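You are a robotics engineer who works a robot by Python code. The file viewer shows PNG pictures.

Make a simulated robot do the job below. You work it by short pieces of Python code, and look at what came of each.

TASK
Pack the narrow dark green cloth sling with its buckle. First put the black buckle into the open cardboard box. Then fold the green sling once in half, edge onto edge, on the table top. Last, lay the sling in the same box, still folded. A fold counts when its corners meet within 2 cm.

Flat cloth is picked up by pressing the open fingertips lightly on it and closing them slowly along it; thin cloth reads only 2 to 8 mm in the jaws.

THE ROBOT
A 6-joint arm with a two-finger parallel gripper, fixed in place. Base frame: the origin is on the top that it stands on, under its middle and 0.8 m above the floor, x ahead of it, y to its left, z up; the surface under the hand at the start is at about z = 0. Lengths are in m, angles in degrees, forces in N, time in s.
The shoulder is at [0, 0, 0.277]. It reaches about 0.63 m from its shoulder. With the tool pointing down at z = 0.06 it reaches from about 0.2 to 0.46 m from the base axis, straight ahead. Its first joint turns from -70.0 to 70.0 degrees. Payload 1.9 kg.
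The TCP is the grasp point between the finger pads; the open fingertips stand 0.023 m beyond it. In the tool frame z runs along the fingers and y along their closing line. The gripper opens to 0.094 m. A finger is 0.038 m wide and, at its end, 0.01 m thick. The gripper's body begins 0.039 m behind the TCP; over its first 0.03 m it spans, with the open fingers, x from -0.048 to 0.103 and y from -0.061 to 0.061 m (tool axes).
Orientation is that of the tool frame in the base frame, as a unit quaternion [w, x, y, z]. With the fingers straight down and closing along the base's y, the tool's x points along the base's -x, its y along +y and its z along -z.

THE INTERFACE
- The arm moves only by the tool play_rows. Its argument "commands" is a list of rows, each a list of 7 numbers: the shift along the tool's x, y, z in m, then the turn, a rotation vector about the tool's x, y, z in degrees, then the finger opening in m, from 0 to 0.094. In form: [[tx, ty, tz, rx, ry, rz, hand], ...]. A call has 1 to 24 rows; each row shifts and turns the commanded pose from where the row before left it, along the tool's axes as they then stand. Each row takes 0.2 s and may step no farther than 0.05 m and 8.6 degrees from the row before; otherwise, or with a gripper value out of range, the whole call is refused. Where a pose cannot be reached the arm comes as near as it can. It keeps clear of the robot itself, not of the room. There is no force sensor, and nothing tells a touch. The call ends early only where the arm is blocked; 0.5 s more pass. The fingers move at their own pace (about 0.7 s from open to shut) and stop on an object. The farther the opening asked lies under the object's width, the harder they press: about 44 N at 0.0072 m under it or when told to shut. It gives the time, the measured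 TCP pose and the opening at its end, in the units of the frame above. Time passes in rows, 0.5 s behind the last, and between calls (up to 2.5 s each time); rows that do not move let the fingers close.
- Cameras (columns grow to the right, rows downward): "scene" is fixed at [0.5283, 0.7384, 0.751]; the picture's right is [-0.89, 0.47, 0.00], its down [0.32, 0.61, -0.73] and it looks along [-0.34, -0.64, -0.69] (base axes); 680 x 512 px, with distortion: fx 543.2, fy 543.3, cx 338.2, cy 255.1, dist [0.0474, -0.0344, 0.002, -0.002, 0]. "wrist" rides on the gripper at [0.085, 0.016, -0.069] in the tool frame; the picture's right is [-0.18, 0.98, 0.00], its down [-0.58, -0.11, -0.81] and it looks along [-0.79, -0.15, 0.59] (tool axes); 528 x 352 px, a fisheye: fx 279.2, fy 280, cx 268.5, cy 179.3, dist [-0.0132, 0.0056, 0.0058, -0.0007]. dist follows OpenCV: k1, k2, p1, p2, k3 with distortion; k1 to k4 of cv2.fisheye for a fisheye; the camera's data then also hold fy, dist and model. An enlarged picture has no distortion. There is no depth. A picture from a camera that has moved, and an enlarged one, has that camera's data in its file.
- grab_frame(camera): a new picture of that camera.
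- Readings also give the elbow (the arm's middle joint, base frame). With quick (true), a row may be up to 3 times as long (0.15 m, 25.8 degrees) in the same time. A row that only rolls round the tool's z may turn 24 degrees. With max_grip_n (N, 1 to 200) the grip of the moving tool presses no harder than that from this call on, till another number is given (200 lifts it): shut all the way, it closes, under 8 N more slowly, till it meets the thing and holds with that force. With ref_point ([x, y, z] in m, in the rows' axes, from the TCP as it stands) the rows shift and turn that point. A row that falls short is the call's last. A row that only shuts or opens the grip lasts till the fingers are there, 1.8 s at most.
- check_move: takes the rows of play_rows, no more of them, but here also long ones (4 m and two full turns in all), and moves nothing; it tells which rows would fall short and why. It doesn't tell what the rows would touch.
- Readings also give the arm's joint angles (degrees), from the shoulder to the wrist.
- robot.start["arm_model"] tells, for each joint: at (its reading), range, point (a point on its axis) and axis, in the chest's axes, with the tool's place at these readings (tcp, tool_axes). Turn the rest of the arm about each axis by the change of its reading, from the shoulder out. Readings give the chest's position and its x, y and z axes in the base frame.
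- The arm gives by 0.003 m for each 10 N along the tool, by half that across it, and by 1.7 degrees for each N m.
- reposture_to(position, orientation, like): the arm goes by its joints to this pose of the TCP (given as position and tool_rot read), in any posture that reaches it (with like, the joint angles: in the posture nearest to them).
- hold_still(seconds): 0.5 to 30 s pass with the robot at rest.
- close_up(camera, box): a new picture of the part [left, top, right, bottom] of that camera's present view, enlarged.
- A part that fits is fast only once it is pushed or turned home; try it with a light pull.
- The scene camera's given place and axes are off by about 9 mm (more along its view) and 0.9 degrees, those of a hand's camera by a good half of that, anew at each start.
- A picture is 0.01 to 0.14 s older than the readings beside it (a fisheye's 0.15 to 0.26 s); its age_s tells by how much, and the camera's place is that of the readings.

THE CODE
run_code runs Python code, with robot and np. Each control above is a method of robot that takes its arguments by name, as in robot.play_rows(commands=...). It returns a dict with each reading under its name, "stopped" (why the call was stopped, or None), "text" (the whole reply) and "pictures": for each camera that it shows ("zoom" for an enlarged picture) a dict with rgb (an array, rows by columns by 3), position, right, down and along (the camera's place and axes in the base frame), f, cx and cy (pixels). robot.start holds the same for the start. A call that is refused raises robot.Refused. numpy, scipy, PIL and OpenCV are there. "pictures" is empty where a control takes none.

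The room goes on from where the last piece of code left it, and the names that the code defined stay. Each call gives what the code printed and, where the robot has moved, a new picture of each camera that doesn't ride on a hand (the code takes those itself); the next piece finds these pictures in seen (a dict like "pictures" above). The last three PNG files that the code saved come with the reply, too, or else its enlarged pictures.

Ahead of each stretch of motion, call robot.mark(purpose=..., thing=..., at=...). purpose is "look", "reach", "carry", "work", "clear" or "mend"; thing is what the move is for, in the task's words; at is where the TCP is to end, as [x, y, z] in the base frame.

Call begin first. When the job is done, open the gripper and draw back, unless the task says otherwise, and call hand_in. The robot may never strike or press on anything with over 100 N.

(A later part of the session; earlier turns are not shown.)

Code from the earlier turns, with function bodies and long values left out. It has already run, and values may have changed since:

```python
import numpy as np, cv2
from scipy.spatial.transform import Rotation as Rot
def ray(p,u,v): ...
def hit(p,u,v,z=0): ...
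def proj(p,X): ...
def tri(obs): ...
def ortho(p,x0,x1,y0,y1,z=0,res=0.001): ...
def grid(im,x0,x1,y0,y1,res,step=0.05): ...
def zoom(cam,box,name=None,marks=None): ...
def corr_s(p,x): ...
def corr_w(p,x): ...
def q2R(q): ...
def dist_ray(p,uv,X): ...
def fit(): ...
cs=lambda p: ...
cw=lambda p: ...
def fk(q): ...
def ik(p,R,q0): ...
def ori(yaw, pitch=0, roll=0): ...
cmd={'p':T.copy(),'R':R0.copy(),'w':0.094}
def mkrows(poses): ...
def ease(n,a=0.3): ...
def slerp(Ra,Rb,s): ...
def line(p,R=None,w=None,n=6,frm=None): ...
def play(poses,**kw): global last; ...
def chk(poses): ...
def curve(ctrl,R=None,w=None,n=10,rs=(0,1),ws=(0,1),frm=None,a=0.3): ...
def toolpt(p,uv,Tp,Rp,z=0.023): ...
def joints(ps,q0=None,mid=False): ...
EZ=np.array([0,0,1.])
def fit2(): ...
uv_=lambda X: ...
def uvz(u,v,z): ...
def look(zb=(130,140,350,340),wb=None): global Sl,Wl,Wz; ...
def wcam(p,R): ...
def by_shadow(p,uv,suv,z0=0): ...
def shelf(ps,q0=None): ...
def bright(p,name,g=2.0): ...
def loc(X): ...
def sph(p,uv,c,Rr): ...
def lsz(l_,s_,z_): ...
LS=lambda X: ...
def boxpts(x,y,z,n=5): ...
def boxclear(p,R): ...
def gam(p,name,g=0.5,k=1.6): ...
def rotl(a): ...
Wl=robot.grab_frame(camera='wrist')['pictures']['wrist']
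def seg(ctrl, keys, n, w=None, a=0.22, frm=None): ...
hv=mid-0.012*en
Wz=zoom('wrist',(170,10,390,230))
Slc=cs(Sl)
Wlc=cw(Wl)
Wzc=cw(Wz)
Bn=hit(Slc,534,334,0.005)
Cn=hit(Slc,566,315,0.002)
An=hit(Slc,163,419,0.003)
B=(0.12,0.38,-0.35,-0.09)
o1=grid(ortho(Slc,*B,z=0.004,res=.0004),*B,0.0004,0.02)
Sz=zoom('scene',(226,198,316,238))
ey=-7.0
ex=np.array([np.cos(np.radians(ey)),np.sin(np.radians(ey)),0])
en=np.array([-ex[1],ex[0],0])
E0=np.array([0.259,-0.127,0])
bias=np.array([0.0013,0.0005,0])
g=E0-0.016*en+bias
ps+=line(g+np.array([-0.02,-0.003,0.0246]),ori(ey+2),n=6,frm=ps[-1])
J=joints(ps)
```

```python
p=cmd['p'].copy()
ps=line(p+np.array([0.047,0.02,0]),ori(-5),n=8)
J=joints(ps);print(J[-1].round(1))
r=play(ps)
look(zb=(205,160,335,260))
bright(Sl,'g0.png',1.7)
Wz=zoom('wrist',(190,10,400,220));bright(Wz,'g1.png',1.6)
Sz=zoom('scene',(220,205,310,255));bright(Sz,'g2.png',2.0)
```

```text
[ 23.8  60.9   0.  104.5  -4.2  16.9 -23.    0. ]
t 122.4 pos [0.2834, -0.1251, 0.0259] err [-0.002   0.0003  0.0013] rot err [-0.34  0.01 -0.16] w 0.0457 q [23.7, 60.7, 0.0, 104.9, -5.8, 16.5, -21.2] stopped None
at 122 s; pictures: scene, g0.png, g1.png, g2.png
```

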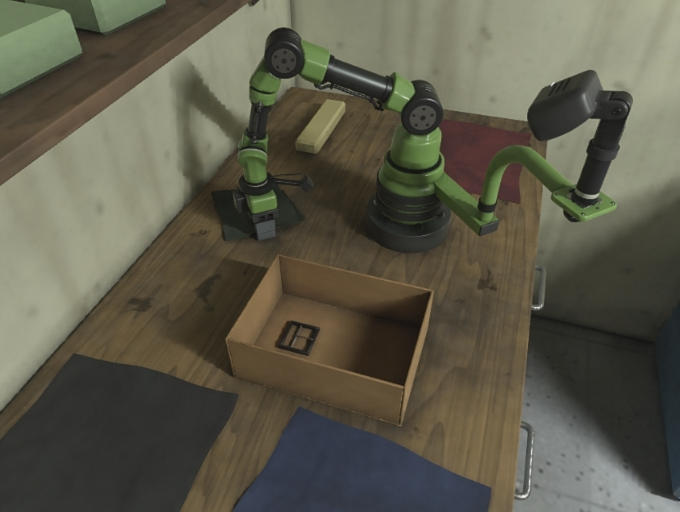

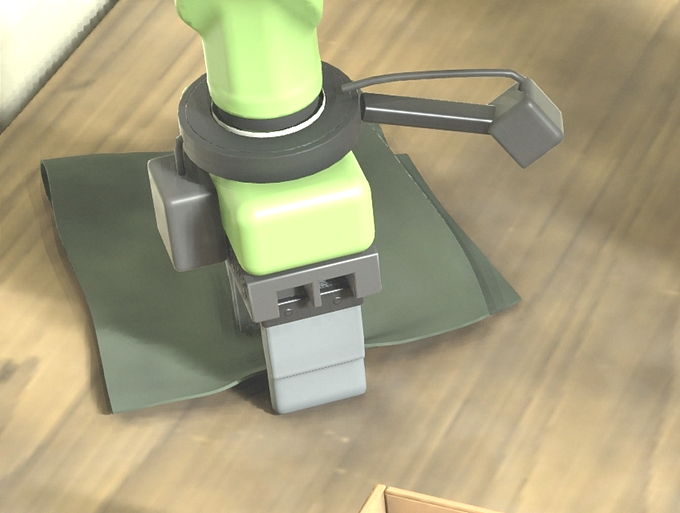

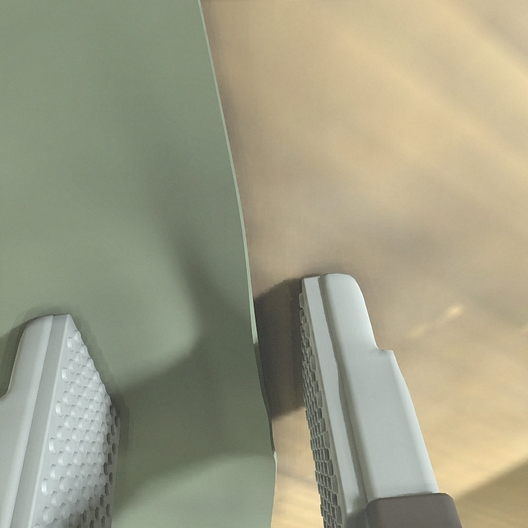

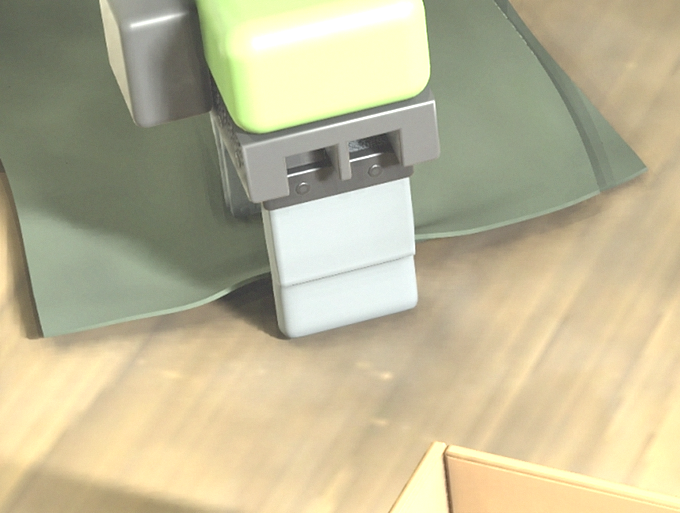

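```python
Szc=cs(Sz);Wzc=cw(Wz);Tn=np.array(r['position']);Rn=q2R(r['tool_rot'])
edw=np.array([(199,0),(222,115),(241,215),(252,320),(266,410),(275,460),(273,525)],float)
Ew=np.concatenate([np.linspace(edw[i],edw[i+1],30) for i in range(len(edw)-1)])
for uvs in [(150,315),(205,301),(235,286),(267,273),(418,237),(470,231),(540,214)]:
    b=min(Ew,key=lambda s:tri([(Szc,*uvs),(Wzc,*s)])[1][0]);X,e=tri([(Szc,*uvs),(Wzc,*b)]);print(uvs,b.round(),X,loc(X),e[0])
Bn=hit(Szc,599,192,0.005);Cn=hit(Szc,646,170,0.002);An=hit(Szc,44,336,0.003);print(An,Bn,Cn,Cn-Bn)
print('outer tip',hit(Szc,287,338,0.003),Tn+Rn@[-.019,.032,.023])
```

```text
(150, 315) [274. 487.] [ 0.3363 -0.1179  0.0051] [ 0.052   0.012  -0.0208] 0.0001
(205, 301) [275. 460.] [ 0.321  -0.1154  0.0061] [ 0.0365  0.0132 -0.0197] 0.0
(235, 286) [273. 450.] [ 0.3122 -0.1147  0.0087] [ 0.0277  0.0131 -0.0171] 0.0
(267, 273) [270. 432.] [ 0.3028 -0.1141  0.0102] [ 0.0183  0.0128 -0.0156] 0.0
(418, 237) [248. 284.] [ 0.2591 -0.1107  0.0092] [-0.0255  0.0122 -0.0166] 0.0001
(470, 231) [238. 201.] [ 0.2443 -0.1092  0.0071] [-0.0404  0.0125 -0.0188] 0.0
(540, 214) [209.  52.] [ 0.2232 -0.1085  0.0058] [-0.0614  0.0112 -0.02  ] 0.0
[ 0.3647 -0.125   0.003 ] [ 0.204 -0.111  0.005] [ 0.1865 -0.1175  0.002 ] [-0.0175 -0.0065 -0.003 ]
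outer tip [ 0.3052 -0.0939  0.003 ] [ 0.3052 -0.0951  0.0027]
at 122 s; pictures: none, as the robot has not moved
```

```python
def about_inner(Pin,R,w):
    # TCP that keeps the inner (tool -y) fingertip at Pin
    return Pin-R@np.array([0,-w/2-0.003,0.023])
Pin=cmd['p']+cmd['R']@np.array([0,-0.046/2-0.003,0.023]);print(Pin)
R2=ori(-5,0,2.8)
ps=[(about_inner(Pin,R2,0.046),R2,0.046)]
for w_ in (0.04,0.034,0.029,0.024,0.019,0.014,0.009,0.004):
    Rw=ori(-5,0,2.8+(0.046-w_)*50);ps.append((about_inner(Pin,Rw,w_),Rw,w_))
ps.append((about_inner(Pin,Rw,0.003),Rw,0.0));ps.append((ps[-1][0]+0.0003*EZ,Rw,0.0))
print(joints(ps)[:,4:].round(1))
r=play(ps,max_grip_n=15)
look(zb=(205,160,335,260))
bright(Sl,'g0.png',1.7)
Wz=zoom('wrist',(190,10,400,220));bright(Wz,'g1.png',1.6)
```

```text
[ 0.2831 -0.1513  0.0016]
[[  4.3  19.3 -34.1   0. ]
 [  4.8  19.9 -35.5   0. ]
 [  5.2  20.5 -36.9   0. ]
 [  5.5  21.1 -38.    0. ]
 [  5.8  21.6 -39.1   0. ]
 [  6.   22.2 -40.1   0. ]
 [  6.3  22.8 -41.1   0. ]
 [  6.4  23.4 -42.1   0. ]
 [  6.6  23.9 -43.    0. ]
 [  6.5  24.  -43.1   0. ]
 [  6.5  24.  -43.1   0. ]]
t 125.2 pos [0.2813, -0.1499, 0.0267] err [-0.002  -0.0011  0.0015] rot err [ 0.03 -0.12 -0.17] w 0.0078 q [30.3, 61.8, 0.0, 100.1, 6.8, 23.8, -43.4] stopped None
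at 125 s; pictures: scene, w0.png, g0.png, g1.png
```

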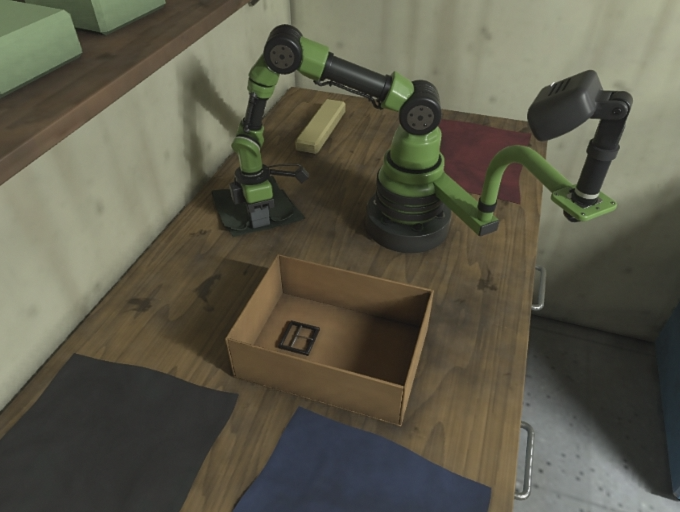

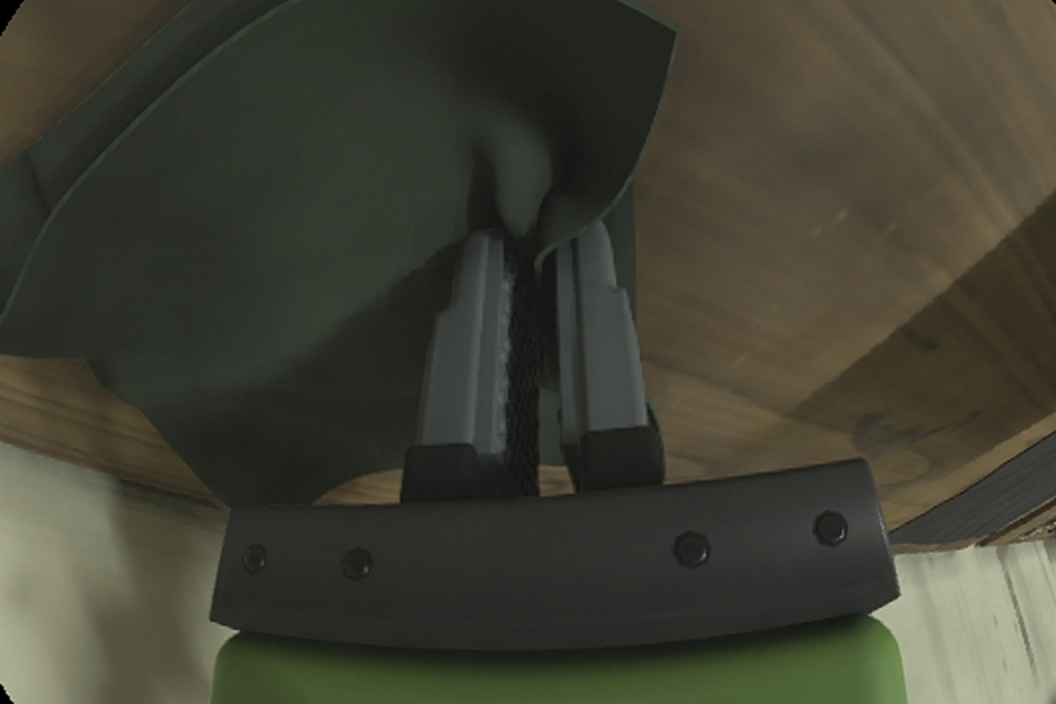

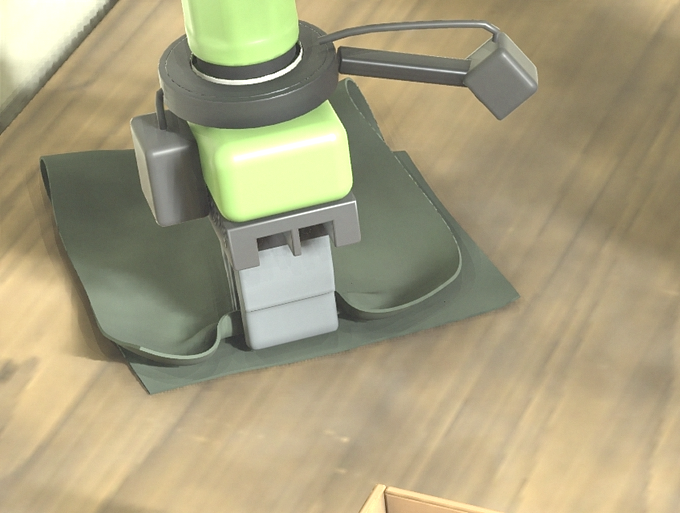

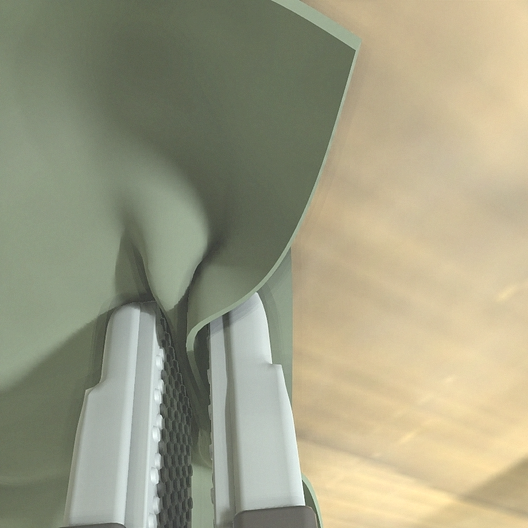

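```python
Slc=cs(Sl)
Dn=hit(Slc,150,393,0.002);Cn2=hit(Slc,519,298,0.002);print('D',Dn,'C',Cn2,np.linalg.norm(Dn-Cn2))
print('D-A',Dn-An,'C-B',Cn2-Bn)
offv=((Dn-An)+(Cn2-Bn))/2;offv[2]=0
rot=np.degrees(np.arctan2(*(Dn-Cn2)[[1,0]])-np.arctan2(*(An-Bn)[[1,0]]));print(offv,rot)
```

```text
D [ 0.3471 -0.1312  0.002 ] C [ 0.1865 -0.1193  0.002 ] 0.16100975200874854
D-A [-0.0176 -0.0062 -0.001 ] C-B [-0.0174 -0.0083 -0.003 ]
[-0.0175 -0.0072  0.    ] 0.7550533132081831
at 125 s; pictures: none, as the robot has not moved
```

```python
p=cmd['p'].copy();d=np.array([-0.019,-0.0065,0])
Rt=ori(-3.5,0,3)
ps=curve([p+[0,-0.004,0.035],p+d+[-0.003,-0.005,0.04],p+d+0.0005*EZ],Rt,n=10)
s_,J=shelf(ps);print(s_.min(),J[:,5].min())
r=play(ps)
look(zb=(205,160,335,260))
bright(Sl,'g0.png',1.7)
bright(dict(rgb=cv2.resize(Wl['rgb'],(1056,704),interpolation=cv2.INTER_CUBIC)),'w0.png',1.5)
```

```text
0.023 18.576247425025727
t 127.6 pos [0.2628, -0.1552, 0.0257] err [-0.0015  0.0001 -0.    ] rot err [-0.02 -0.02 -0.06] w 0.0077 q [32.1, 60.4, 0.0, 105.5, 5.1, 18.2, -42.5] stopped None
at 128 s; pictures: scene, g0.png, w0.png
```

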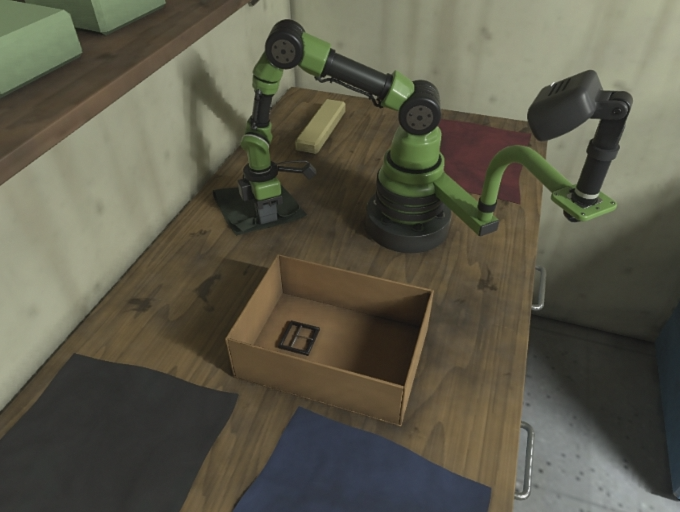

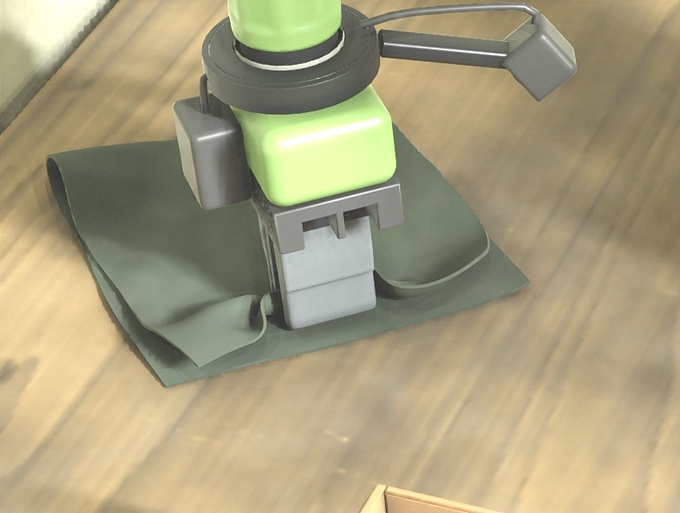

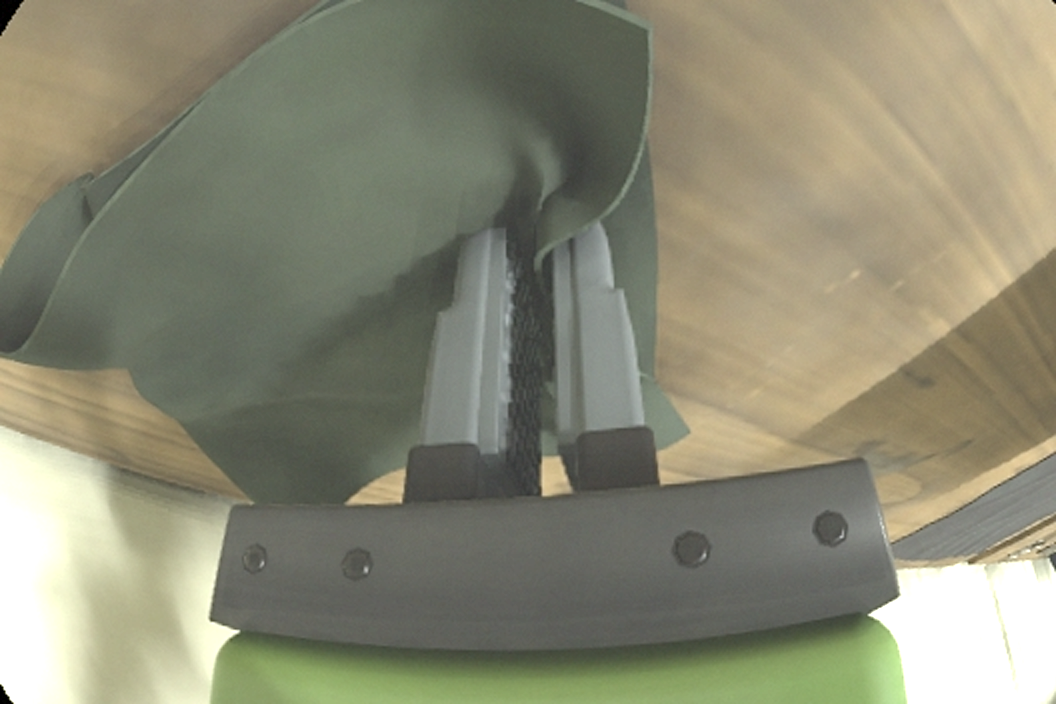

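```python
Slc=cs(Sl)
Dn3=hit(Slc,165,387,0.002);Cn3=hit(Slc,529,284,0.002);print('D',Dn3,Dn3-Dn,'C',Cn3,Cn3-Cn2)
ctr=np.array([Pin[0],Pin[1],0]);Rz=Rot.from_euler('z',1.5,degrees=True).as_matrix()
Ap=Rz@(An-ctr)+ctr+d;Bp=Rz@(Bn-ctr)+ctr+d
print('pred A,B',Ap,Bp,'D-A',Dn3-Ap,'C-B',Cn3-Bp)
```

```text
D [ 0.3404 -0.132   0.002 ] [-0.0067 -0.0008  0.    ] C [ 0.1788 -0.1261  0.002 ] [-0.0077 -0.0068  0.    ]
pred A,B [ 0.345  -0.1294  0.003 ] [ 0.184  -0.1196  0.005 ] D-A [-0.0046 -0.0026 -0.001 ] C-B [-0.0051 -0.0065 -0.003 ]
at 128 s; pictures: none, as the robot has not moved
```

```python
Pin=cmd['p']+cmd['R']@np.array([0,-0.007/2-0.003,0.023]);Pin[2]=0.0018
ps=[]
for w_ in (0.014,0.022,0.03,0.038,0.044):
    Rw=ori(-3.5,0,3-(w_-0.014)*60);ps.append((about_inner(Pin,Rw,w_),Rw,w_))
ps.append((ps[-1][0]+0.0003*EZ,Rw,0.044))
ps+=line(ps[-1][0]+np.array([0,-0.008,0.027]),ori(-3.5),n=3,frm=ps[-1])
r=play(ps)
look(zb=(205,160,335,260))
bright(Sl,'g0.png',1.7)
Wz=zoom('wrist',(190,10,400,220));bright(Wz,'g1.png',1.6)
```

```text
t 130.1 pos [0.2639, -0.1438, 0.0508] err [-0.0016  0.0003 -0.0018] rot err [ 0.11 -0.   -0.05] w 0.0442 q [28.8, 54.3, 0.0, 110.5, -3.8, 17.6, -30.3] stopped None
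at 130 s; pictures: scene, w0.png, g0.png, g1.png
```

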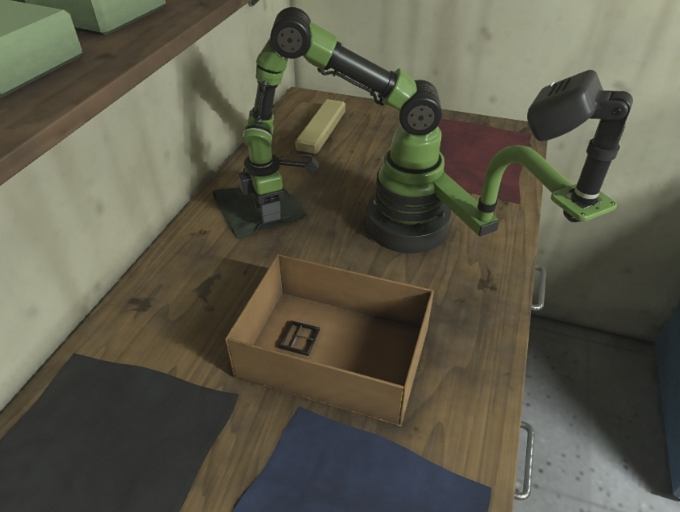

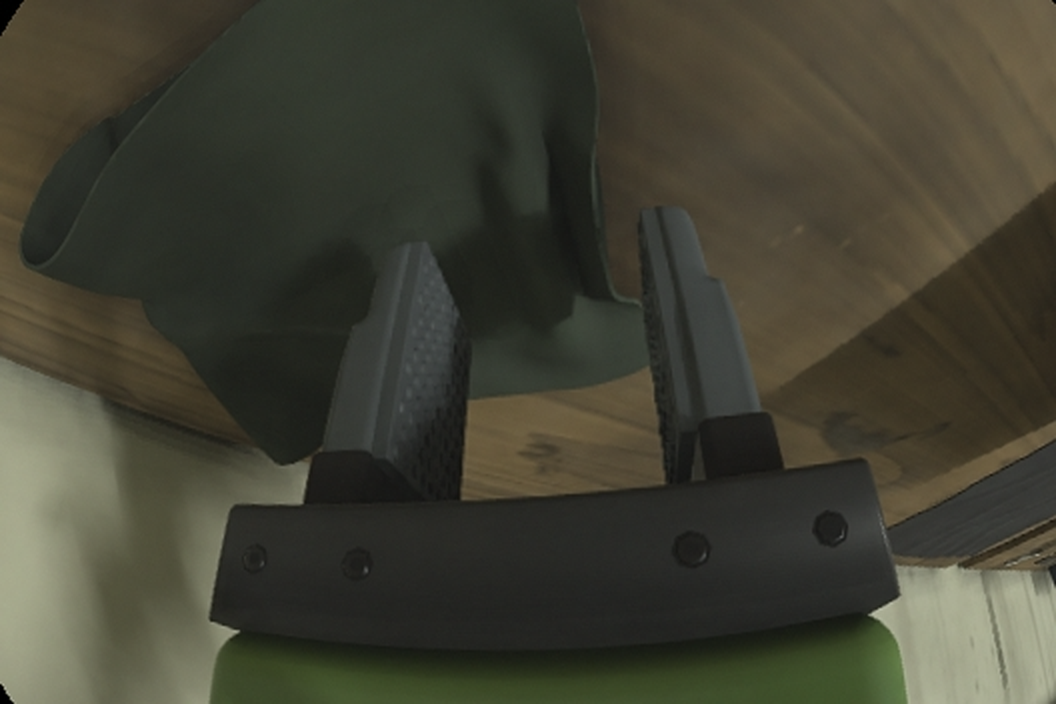

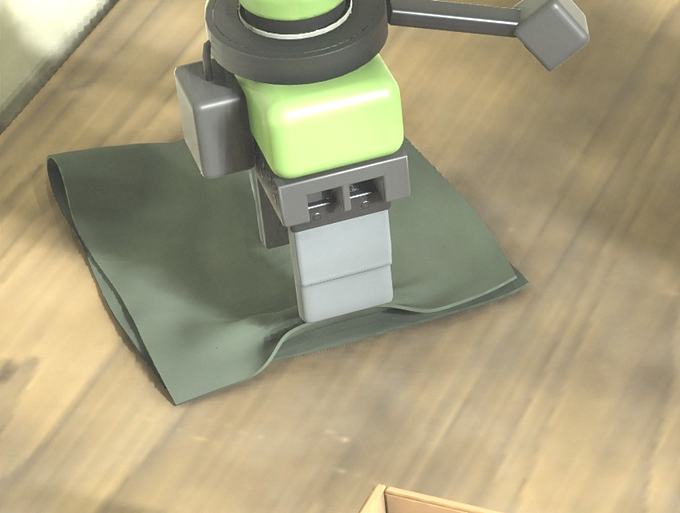

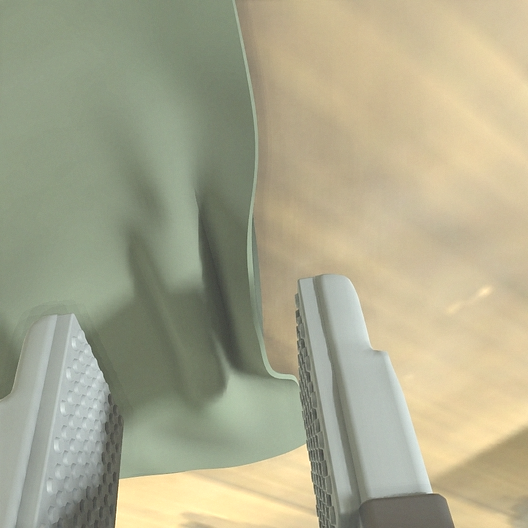

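```python
Sz=zoom('scene',(225,200,315,245));bright(Sz,'g2.png',2.0)
Slc=cs(Sl);Wzc=cw(Wz);Tn=np.array(r['position']);Rn=q2R(r['tool_rot'])
for zz in (0.002,0.005):print('A',hit(Slc,176,404,zz),hit(Slc,176,404,zz)-Dn3)
Cn4=hit(Slc,528,284,0.002);print('C',Cn4)
for zz in (0.005,0.008,0.011,0.014):print('B',hit(Slc,517,279,zz)-Cn4)
edw=np.array([(235,0),(254,110),(256,170),(250,230),(257,320),(270,372),(297,382)],float)
Ew=np.concatenate([np.linspace(edw[i],edw[i+1],30) for i in range(len(edw)-1)])
for uvs in [(255,373),(272,352),(285,330),(305,321),(393,305),(425,310),(470,298),(500,285)]:
    b=min(Ew,key=lambda s:tri([(Slc,*uvs),(Wzc,*s)])[1][0]);X,e=tri([(Slc,*uvs),(Wzc,*b)]);print(uvs,b.round(),X,e[0])
print('lower edge',[hit(Slc,*uv,0.002) for uv in[(280,360),(350,343),(420,323)]])
```

```text
A [ 0.3398 -0.1198  0.002 ] [-0.0006  0.0122  0.    ]
A [ 0.3406 -0.1163  0.005 ] [0.0002 0.0157 0.003 ]
C [ 0.1792 -0.1263  0.002 ]
B [ 0.0042 -0.0018  0.003 ]
B [0.0056 0.0017 0.006 ]
B [0.0071 0.0053 0.009 ]
B [0.0085 0.0088 0.012 ]
(255, 373) [266. 356.] [ 0.3022 -0.1312 -0.0046] 0.0001
(272, 352) [266. 358.] [ 0.2938 -0.1306  0.0041] 0.0001
(285, 330) [269. 368.] [ 0.2874 -0.1298  0.0142] 0.0
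(305, 321) [264. 349.] [ 0.2783 -0.13    0.0155] 0.0001
(393, 305) [252. 207.] [ 0.2405 -0.1266  0.0126] 0.0001
(425, 310) [255. 129.] [ 0.2277 -0.1236  0.0074] 0.0
(470, 298) [235.   0.] [ 0.2071 -0.1235  0.0065] 0.0001
(500, 285) [235.   0.] [ 0.1998 -0.1206  0.0148] 0.0054
lower edge [array([ 0.292 , -0.1268,  0.002 ]), array([ 0.262, -0.124,  0.002]), array([ 0.2307, -0.1229,  0.002 ])]
at 130 s; pictures: g2.png
```

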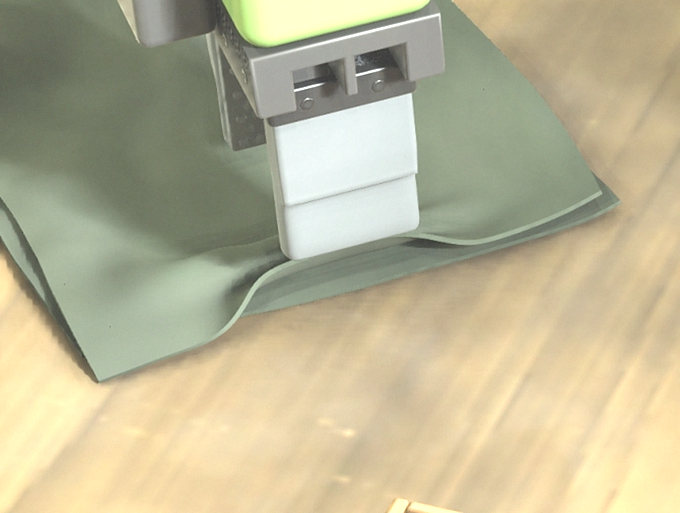

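```python
Rg=ori(-2.5,0,-0.5)
g=np.array([0.2595,-0.1555,0])+np.array([0.0015,0.0,0])
ps=curve([g+0.047*EZ,g+0.024*EZ],Rg,w=0.04,n=6,ws=(0,0.3),rs=(0,0.4))
ps.append((ps[-1][0]-0.0002*EZ,Rg,0.04))
Pin=ps[-1][0]+Rg@np.array([0,-0.04/2-0.003,0.023])
robot.mark(purpose='reach',thing='green sling',at=[float(g[0]),float(g[1]),0.024])
print(joints(ps)[:,5].min())
for w_ in np.linspace(0.036,0.004,9):ps.append((about_inner(Pin,Rg,w_),Rg,w_))
ps.append((ps[-1][0],Rg,0.0))
r=play(ps,max_grip_n=25)
look(zb=(205,160,335,260))
bright(Sl,'g0.png',1.7)
Wz=zoom('wrist',(190,10,400,220));bright(Wz,'g1.png',1.6)
```

```text
13.957399499315935
t 133.6 pos [0.2605, -0.1714, 0.0259] err [0.0003 0.0021 0.0019] rot err [-0.07 -0.01 -0.14] w 0.0066 q [33.4, 60.6, 0.0, 104.7, -6.1, 16.7, -33.2] stopped None
at 134 s; pictures: scene, w0.png, g0.png, g1.png
```

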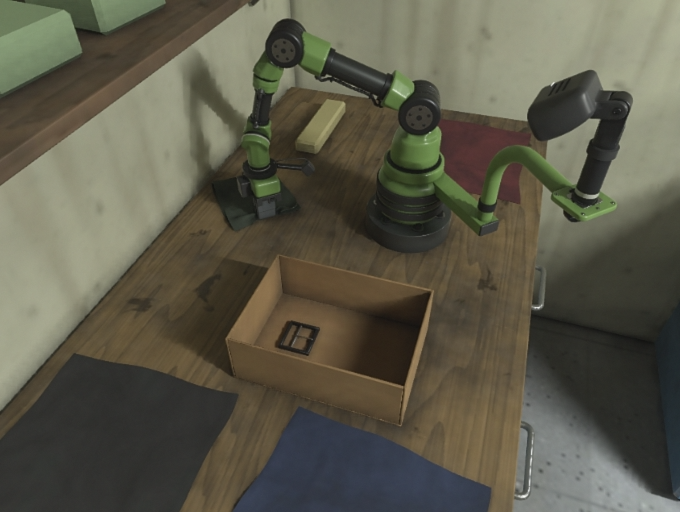

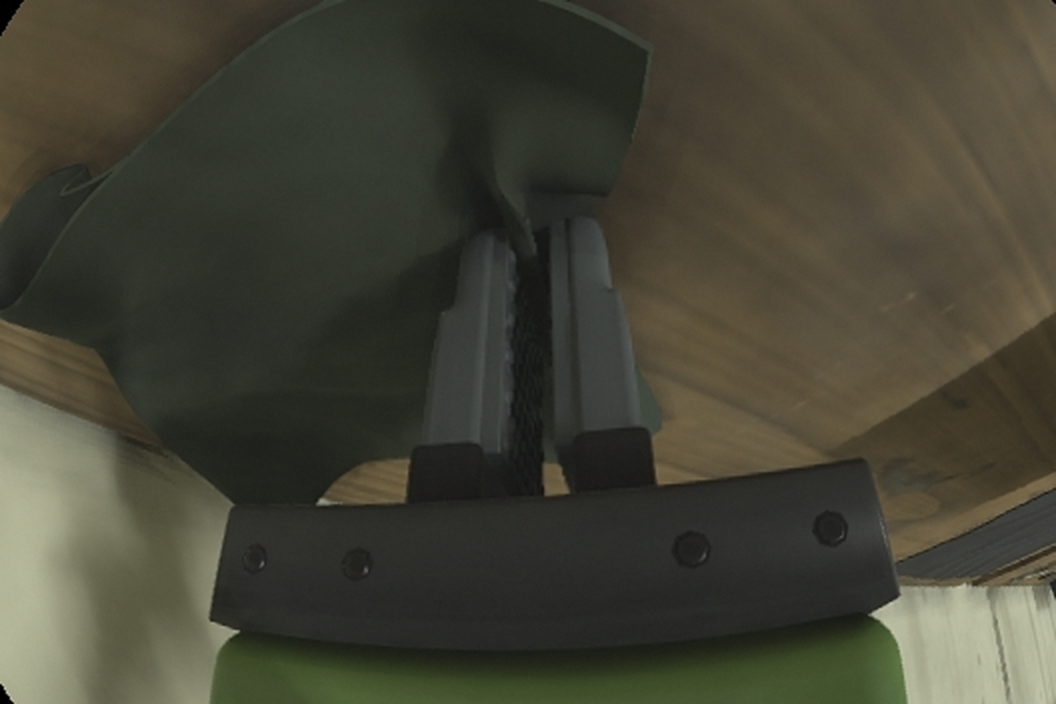

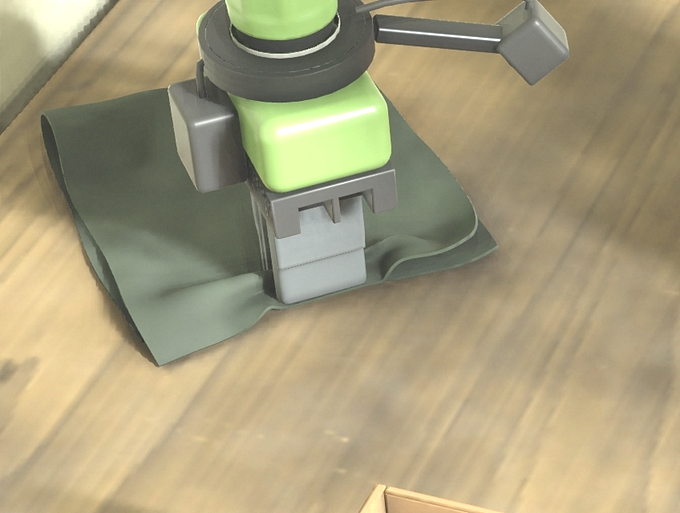

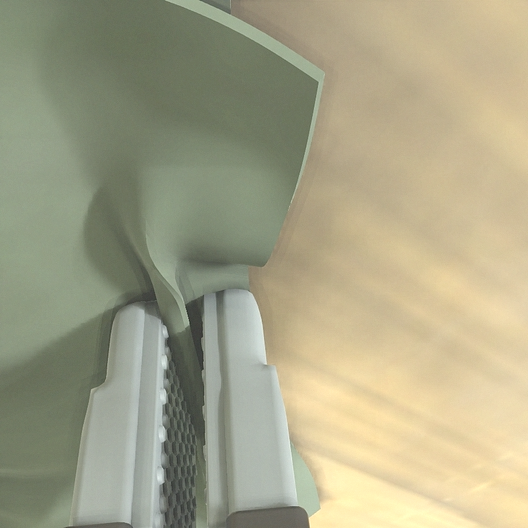

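```python
Sz=zoom('scene',(225,195,305,240));bright(Sz,'g2.png',2.2)
Slc=cs(Sl);Tn=np.array(r['position']);Rn=q2R(r['tool_rot'])
print('C',hit(Slc,498,246,0.002),'edge',[hit(Slc,*uv,0.002) for uv in[(440,268),(390,281),(350,292),(290,306)]],'A',hit(Slc,159,366,0.003))
print('fold right',hit(Slc,43,113,0.022),'before',hit(Slc,49,155,0.022))
Wz2=zoom('wrist',(225,70,315,160));bright(Wz2,'g1.png',2.2)
```

```text
C [ 0.18   -0.1565  0.002 ] edge [array([ 0.2086, -0.1536,  0.002 ]), array([ 0.2313, -0.1551,  0.002 ]), array([ 0.2494, -0.1558,  0.002 ]), array([ 0.2757, -0.1585,  0.002 ])] A [ 0.3385 -0.1447  0.003 ]
fold right [ 0.3333 -0.3146  0.022 ] before [ 0.3404 -0.2823  0.022 ]
at 134 s; pictures: g2.png, g1.png
```

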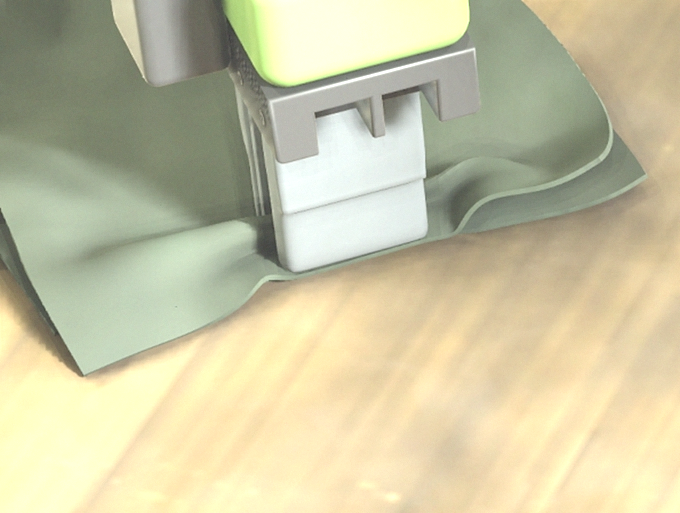

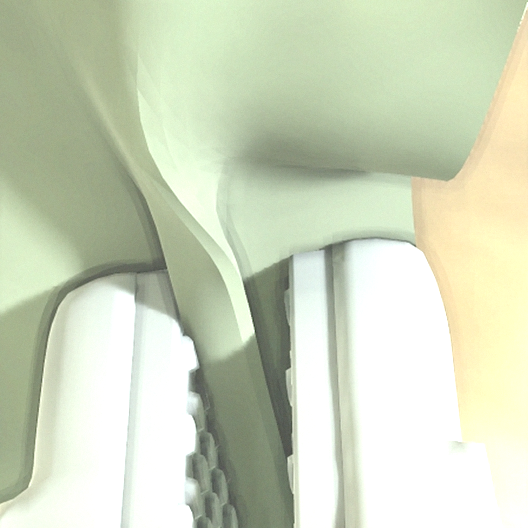

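```python
def about_outer(Po,R,w):return Po-R@np.array([0,w/2+0.003,0.023])
Po=cmd['p']+cmd['R']@np.array([0,0.006/2+0.003,0.023]);print(Po)
Ra=ori(-2.5,0,-1.2)
ps=[(about_outer(Po+0.001*EZ,Ra,w_),Ra,w_) for w_ in (0.014,0.024,0.034,0.042)]
ps.append((ps[-1][0]+0.0002*EZ,Ra,0.042))
Rb=ori(-2.5,0,0.4);Po[2]=-0.0012
ps.append((about_outer(Po+0.001*EZ,Rb,0.042),Rb,0.042));ps.append((about_outer(Po,Rb,0.042),Rb,0.042))
robot.mark(purpose='mend',thing='green sling',at=[float(x) for x in ps[-1][0]])
r=play(ps)
look(zb=(205,160,335,260))
bright(Sl,'g0.png',1.7)
Wz=zoom('wrist',(190,10,400,220));bright(Wz,'g1.png',1.6)
```

```text
[ 0.2605 -0.1677  0.0009]
t 135.4 pos [0.2575, -0.1931, 0.0264] err [-0.0019 -0.0013  0.0048] rot err [ 0.29  0.   -0.14] w 0.0421 q [37.0, 61.7, 0.0, 100.6, -3.3, 20.9, -41.6] stopped None
at 135 s; pictures: scene, w0.png, g0.png, g1.png
```

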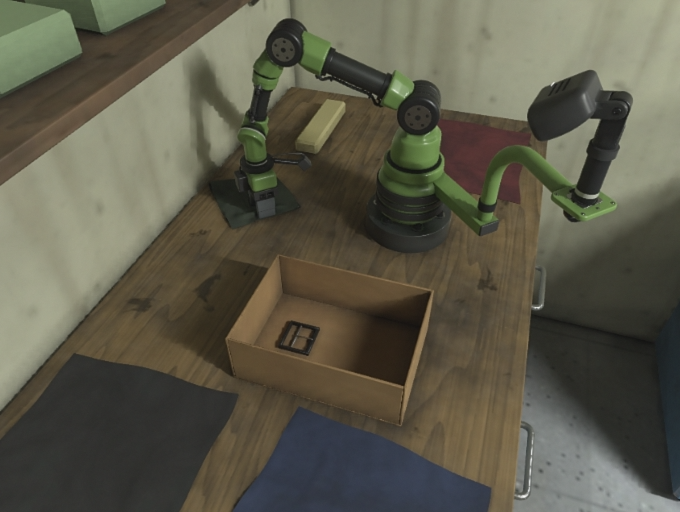

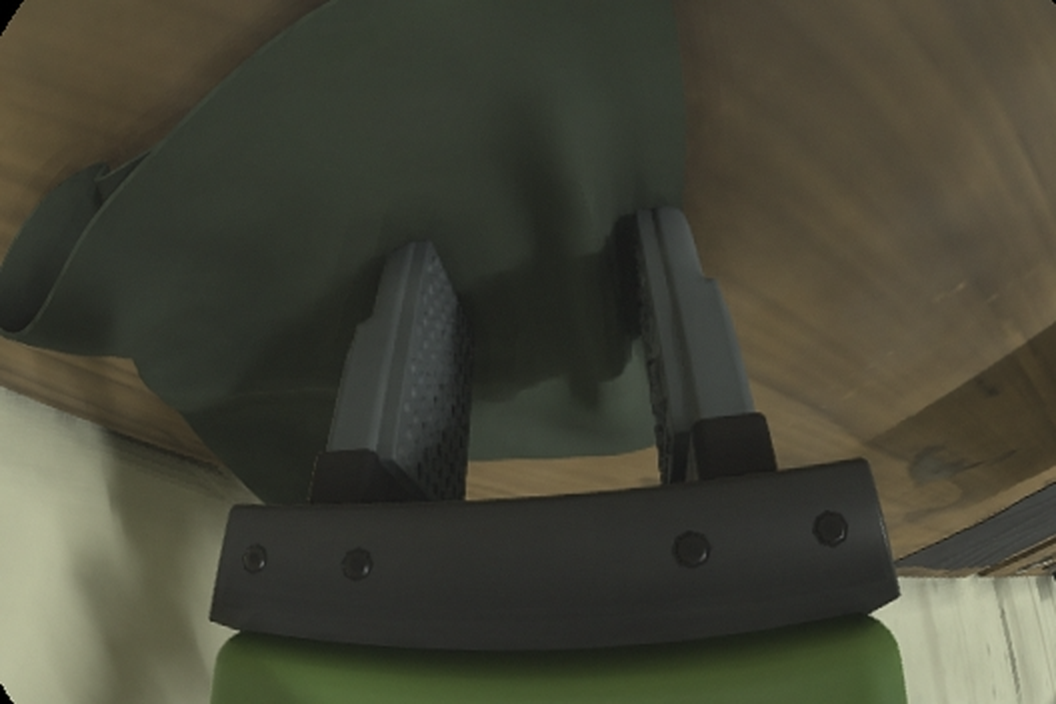

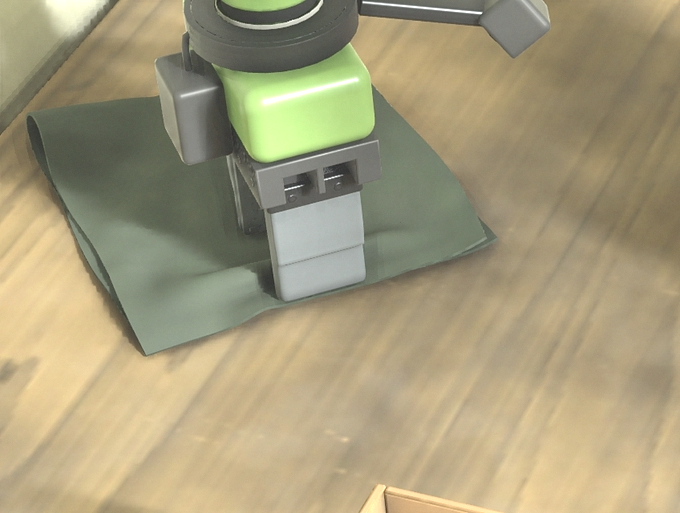

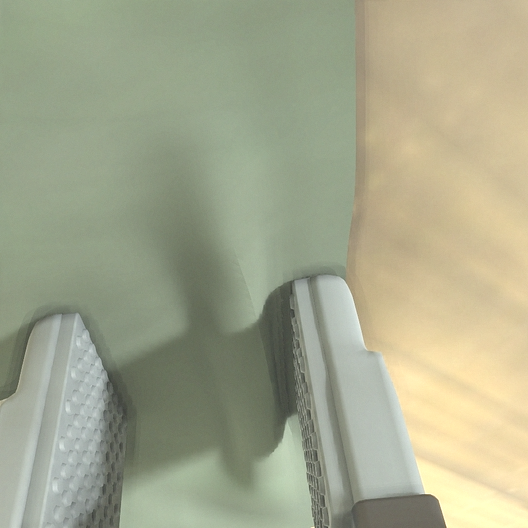

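```python
Slc=cs(Sl);C0=hit(Slc,497,238,0.002);F0=hit(Slc,29,114,0.022);print('C',C0,'B',hit(Slc,487,236,0.005),'A',hit(Slc,144,356,0.003),'fold',F0)
Rb=ori(-2.5,0,1.0);Po[2]=-0.0006
ps=[(about_outer(Po,Rb,0.042),Rb,0.042)]
for w_ in (0.038,0.034,0.03,0.026):
    Rw=ori(-2.5,0,1.0+(0.042-w_)*15);ps.append((about_outer(Po,Rw,w_),Rw,w_))
r=play(ps,max_grip_n=35)
look(zb=(205,160,335,260))
bright(Sl,'g0.png',1.7)
Wz=zoom('wrist',(190,10,400,220));bright(Wz,'g1.png',1.6)
```

```text
C [ 0.1781 -0.1619  0.002 ] B [ 0.1829 -0.1615  0.005 ] A [ 0.342  -0.1537  0.003 ] fold [ 0.3392 -0.3167  0.022 ]
t 136.8 pos [0.2588, -0.1851, 0.0255] err [-0.0009 -0.0009  0.0035] rot err [-0.22 -0.31 -0.14] w 0.0255 q [36.2, 61.3, 0.0, 102.0, -1.2, 19.8, -42.2] stopped None
at 137 s; pictures: scene, w0.png, g0.png, g1.png
```

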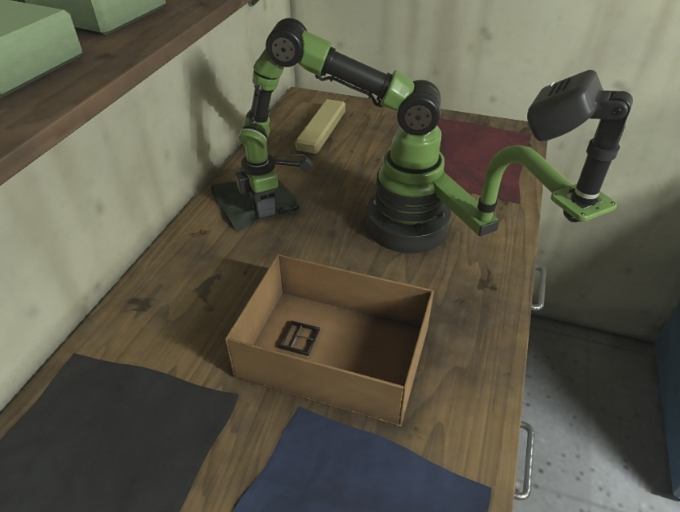

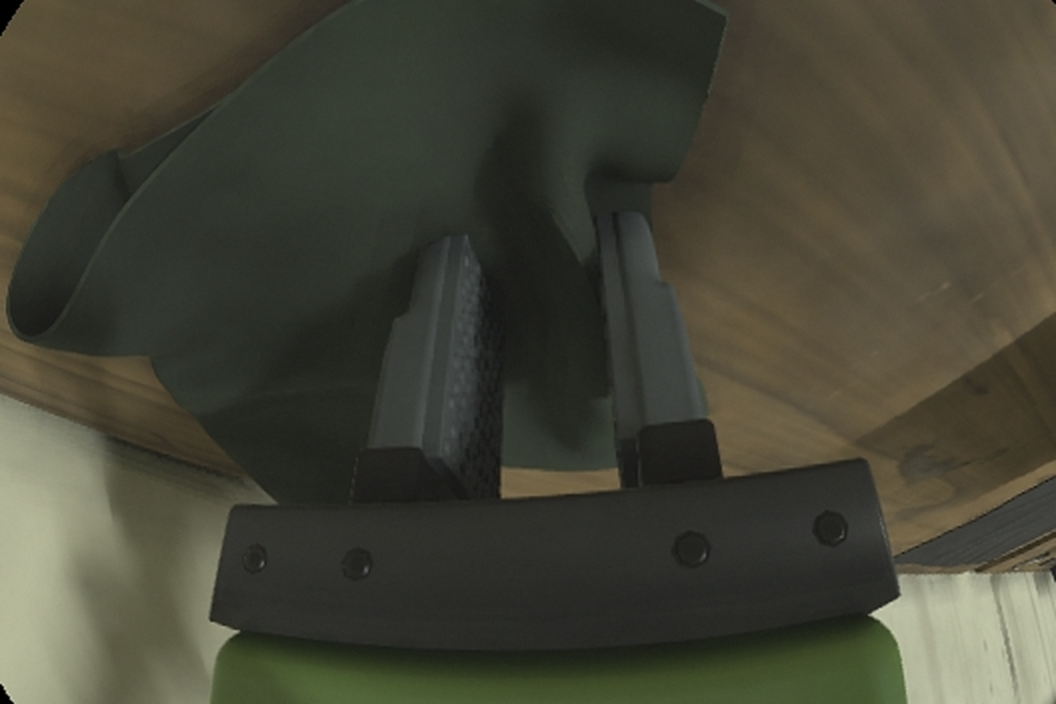

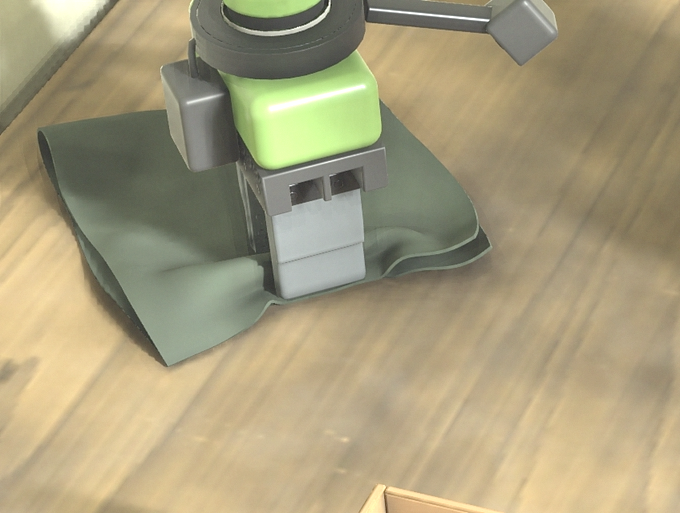

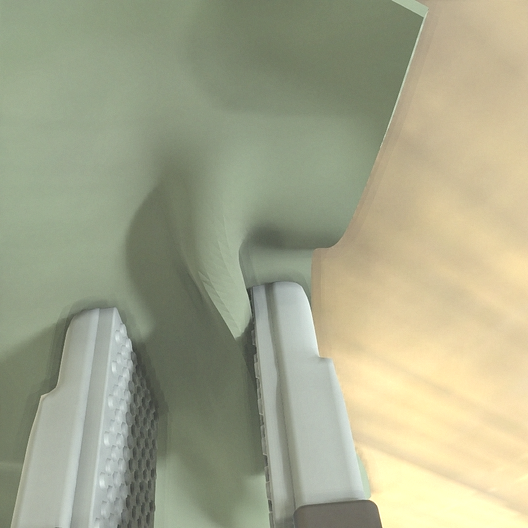

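```python
ps=[]
for w_ in (0.022,0.018,0.014,0.010,0.006):
    Rw=ori(-2.5,0,1.2);ps.append((about_outer(Po+(0.026-w_)*0.05*EZ,Rw,w_),Rw,w_))
ps.append((ps[-1][0]+0.0004*EZ,Rw,0.0));ps.append((ps[-1][0],Rw,0.0))
robot.mark(purpose='reach',thing='green sling',at=[float(x) for x in ps[-1][0]])
r=play(ps,max_grip_n=25)
look(zb=(205,160,335,260))
bright(Sl,'g0.png',1.7)
Wz=zoom('wrist',(190,10,400,220));bright(Wz,'g1.png',1.6)
Slc=cs(Sl)
```

```text
t 139.0 pos [0.2601, -0.1751, 0.0254] err [-0.0001 -0.0009  0.0017] rot err [-0.06 -0.2  -0.02] w 0.004 q [34.6, 60.8, 0.0, 103.9, -0.9, 18.4, -40.3] stopped None
at 139 s; pictures: scene, w0.png, g0.png, g1.png
```

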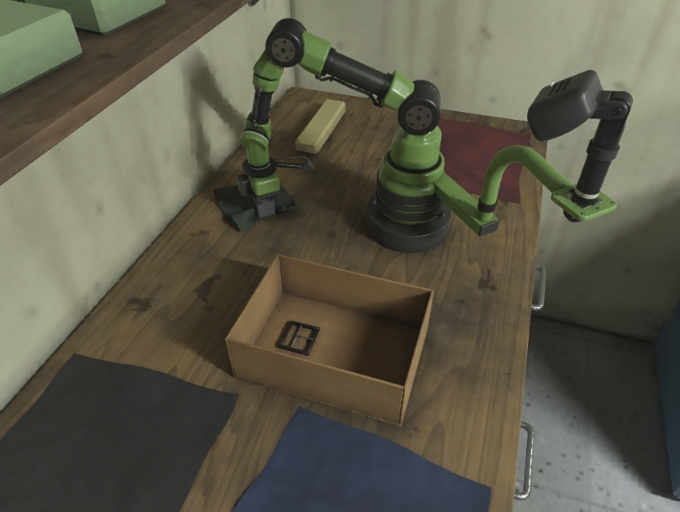

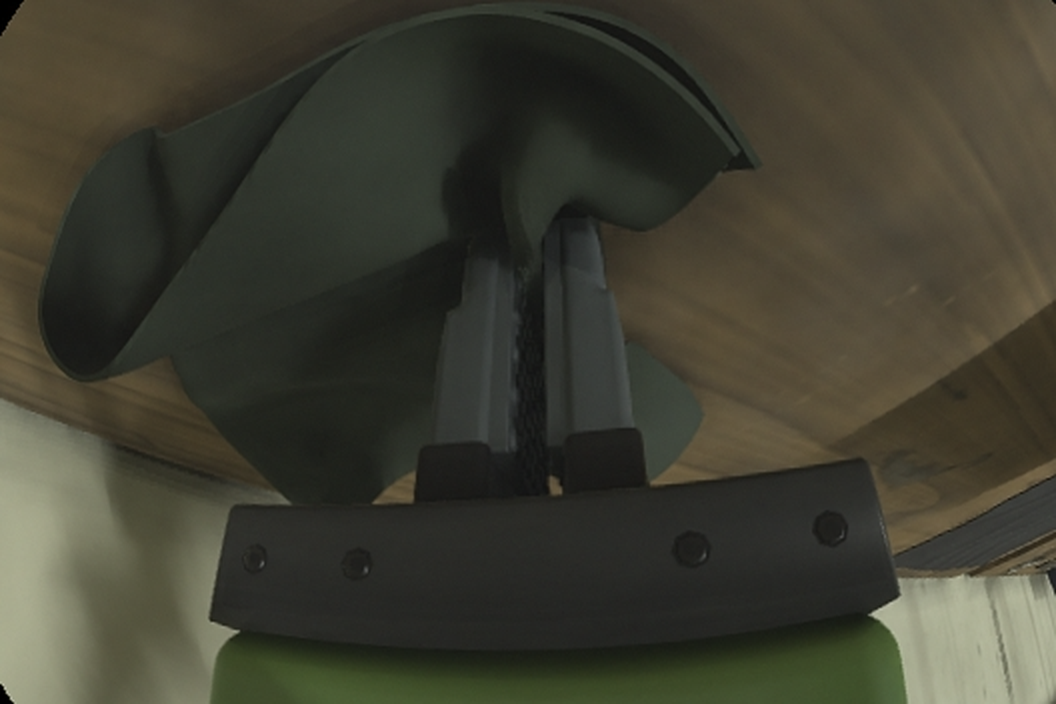

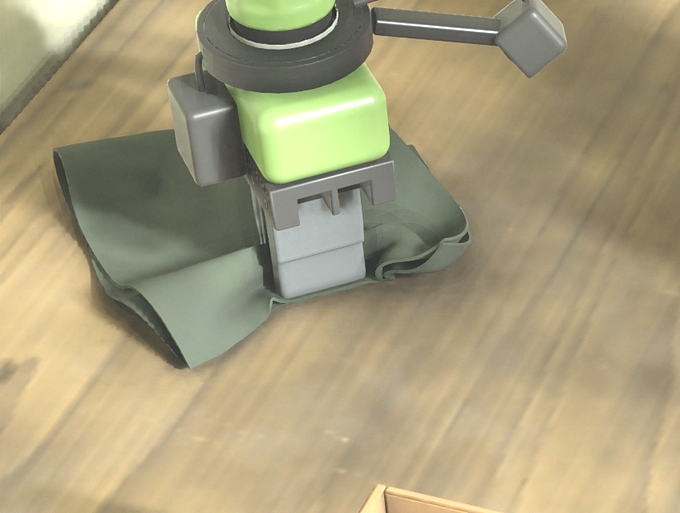

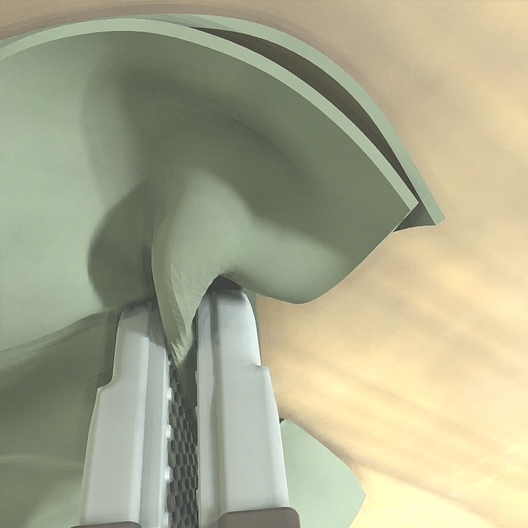

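```python
sc=-0.0008
ps=seg([[0.262,-0.165,0.06],[0.262,-0.07,0.13],[0.245,-0.01,0.27],[0.27,0.09,0.29],lsz(0.0,sc,0.283),lsz(0.005,sc,0.265)],[(0.35,ori(0)),(0.9,ori(45.6)),(1,ori(45.6))],24,a=0.15)
s_,J=shelf(ps)
for p_,j,s in zip(ps,J,s_):print(p_[0],j.round(0),j[7].round(4),s,'box s',LS(p_[0])[1].round(3))
chk(ps)
```

```text
[ 0.2605 -0.1725  0.0294] [ 34.  60.   0. 104.  -1.  19. -40.   0.] 0.0 0.045 box s -0.311
[ 0.261  -0.1663  0.0434] [ 33.  57.   0. 106.  -2.  20. -39.   0.] 0.0 0.033 box s -0.306
[ 0.2616 -0.1539  0.0616] [ 31.  53.   0. 110.  -3.  21. -37.   0.] 0.0 0.02 box s -0.297
[ 0.2619 -0.1369  0.0792] [ 28.  48.   0. 113.  -3.  22. -34.   0.] 0.0 0.013 box s -0.285
[ 0.262  -0.1177  0.0948] [ 25.  44.   0. 116.  -4.  23. -31.   0.] 0.0 0.014 box s -0.271
[ 0.2616 -0.0989  0.1107] [ 21.  40.   0. 119.  -5.  24. -27.   0.] 0.0 0.017 box s -0.258
[ 0.2606 -0.0821  0.1288] [ 18.  36.   0. 121.  -6.  27. -25.   0.] 0.0 0.026 box s -0.246
[ 0.259  -0.0675  0.1486] [ 15.  31.   0. 122.  -8.  31. -23.   0.] 0.0 0.037 box s -0.237
[ 0.257  -0.0547  0.1696] [ 12.  26.   0. 122.  -9.  36. -22.   0.] 0.0 0.045 box s -0.229
[ 0.2545 -0.0437  0.1916] [ 10.  22.   0. 122. -11.  42. -26.   0.] 0.0 0.05 box s -0.223
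[ 0.252  -0.0335  0.2139] [  8.  18.   0. 121. -13.  49. -29.   0.] 0.0 0.052 box s -0.218
[ 0.2504 -0.0212  0.2352] [  5.  14.   0. 119. -15.  55. -32.   0.] 0.0 0.041 box s -0.21
[ 0.2502 -0.0057  0.2543] [  1.  11.   0. 116. -17.  61. -34.   0.] 0.0 0.033 box s -0.199
[0.2521 0.0135 0.2697] [ -3.  10.   0. 113. -18.  67. -36.   0.] 0.0 0.033 box s -0.184
[0.2565 0.0358 0.279 ] [ -8.  11.   0. 109. -19.  71. -36.   0.] 0.0 0.041 box s -0.165
[0.2627 0.0593 0.2833] [-13.  12.   0. 106. -20.  73. -36.   0.] 0.0 0.051 box s -0.144
[0.2697 0.0828 0.286 ] [-17.  15.   0. 101. -21.  75. -36.   0.] 0.0 0.062 box s -0.122
[0.2776 0.1062 0.2872] [-21.  18.   0.  96. -22.  78. -37.   0.] 0.0 0.073 box s -0.1
[0.2861 0.1293 0.2873] [-24.  21.   0.  91. -23.  80. -38.   0.] 0.0 0.083 box s -0.077
[0.2952 0.1522 0.2862] [-27.  26.   0.  84. -24.  83. -40.   0.] 0.0 0.093 box s -0.055
[0.3047 0.1747 0.2836] [-30.  30.   0.  77. -25.  86. -41.   0.] 0.0 0.103 box s -0.032
[0.3134 0.1934 0.2783] [-32.  35.   0.  71. -26.  89. -40.   0.] 0.0 0.111 box s -0.013
[0.3194 0.2026 0.2695] [-32.  37.   0.  68. -26.  89. -39.   0.] 0.0 0.115 box s -0.002
[0.3207 0.2027 0.265 ] [-32.  38.   0.  68. -26.  88. -39.   0.] 0.0 0.116 box s -0.001
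n 24 max step 0.0247 3.88
every row is in reach
at 139 s; pictures: scene
```

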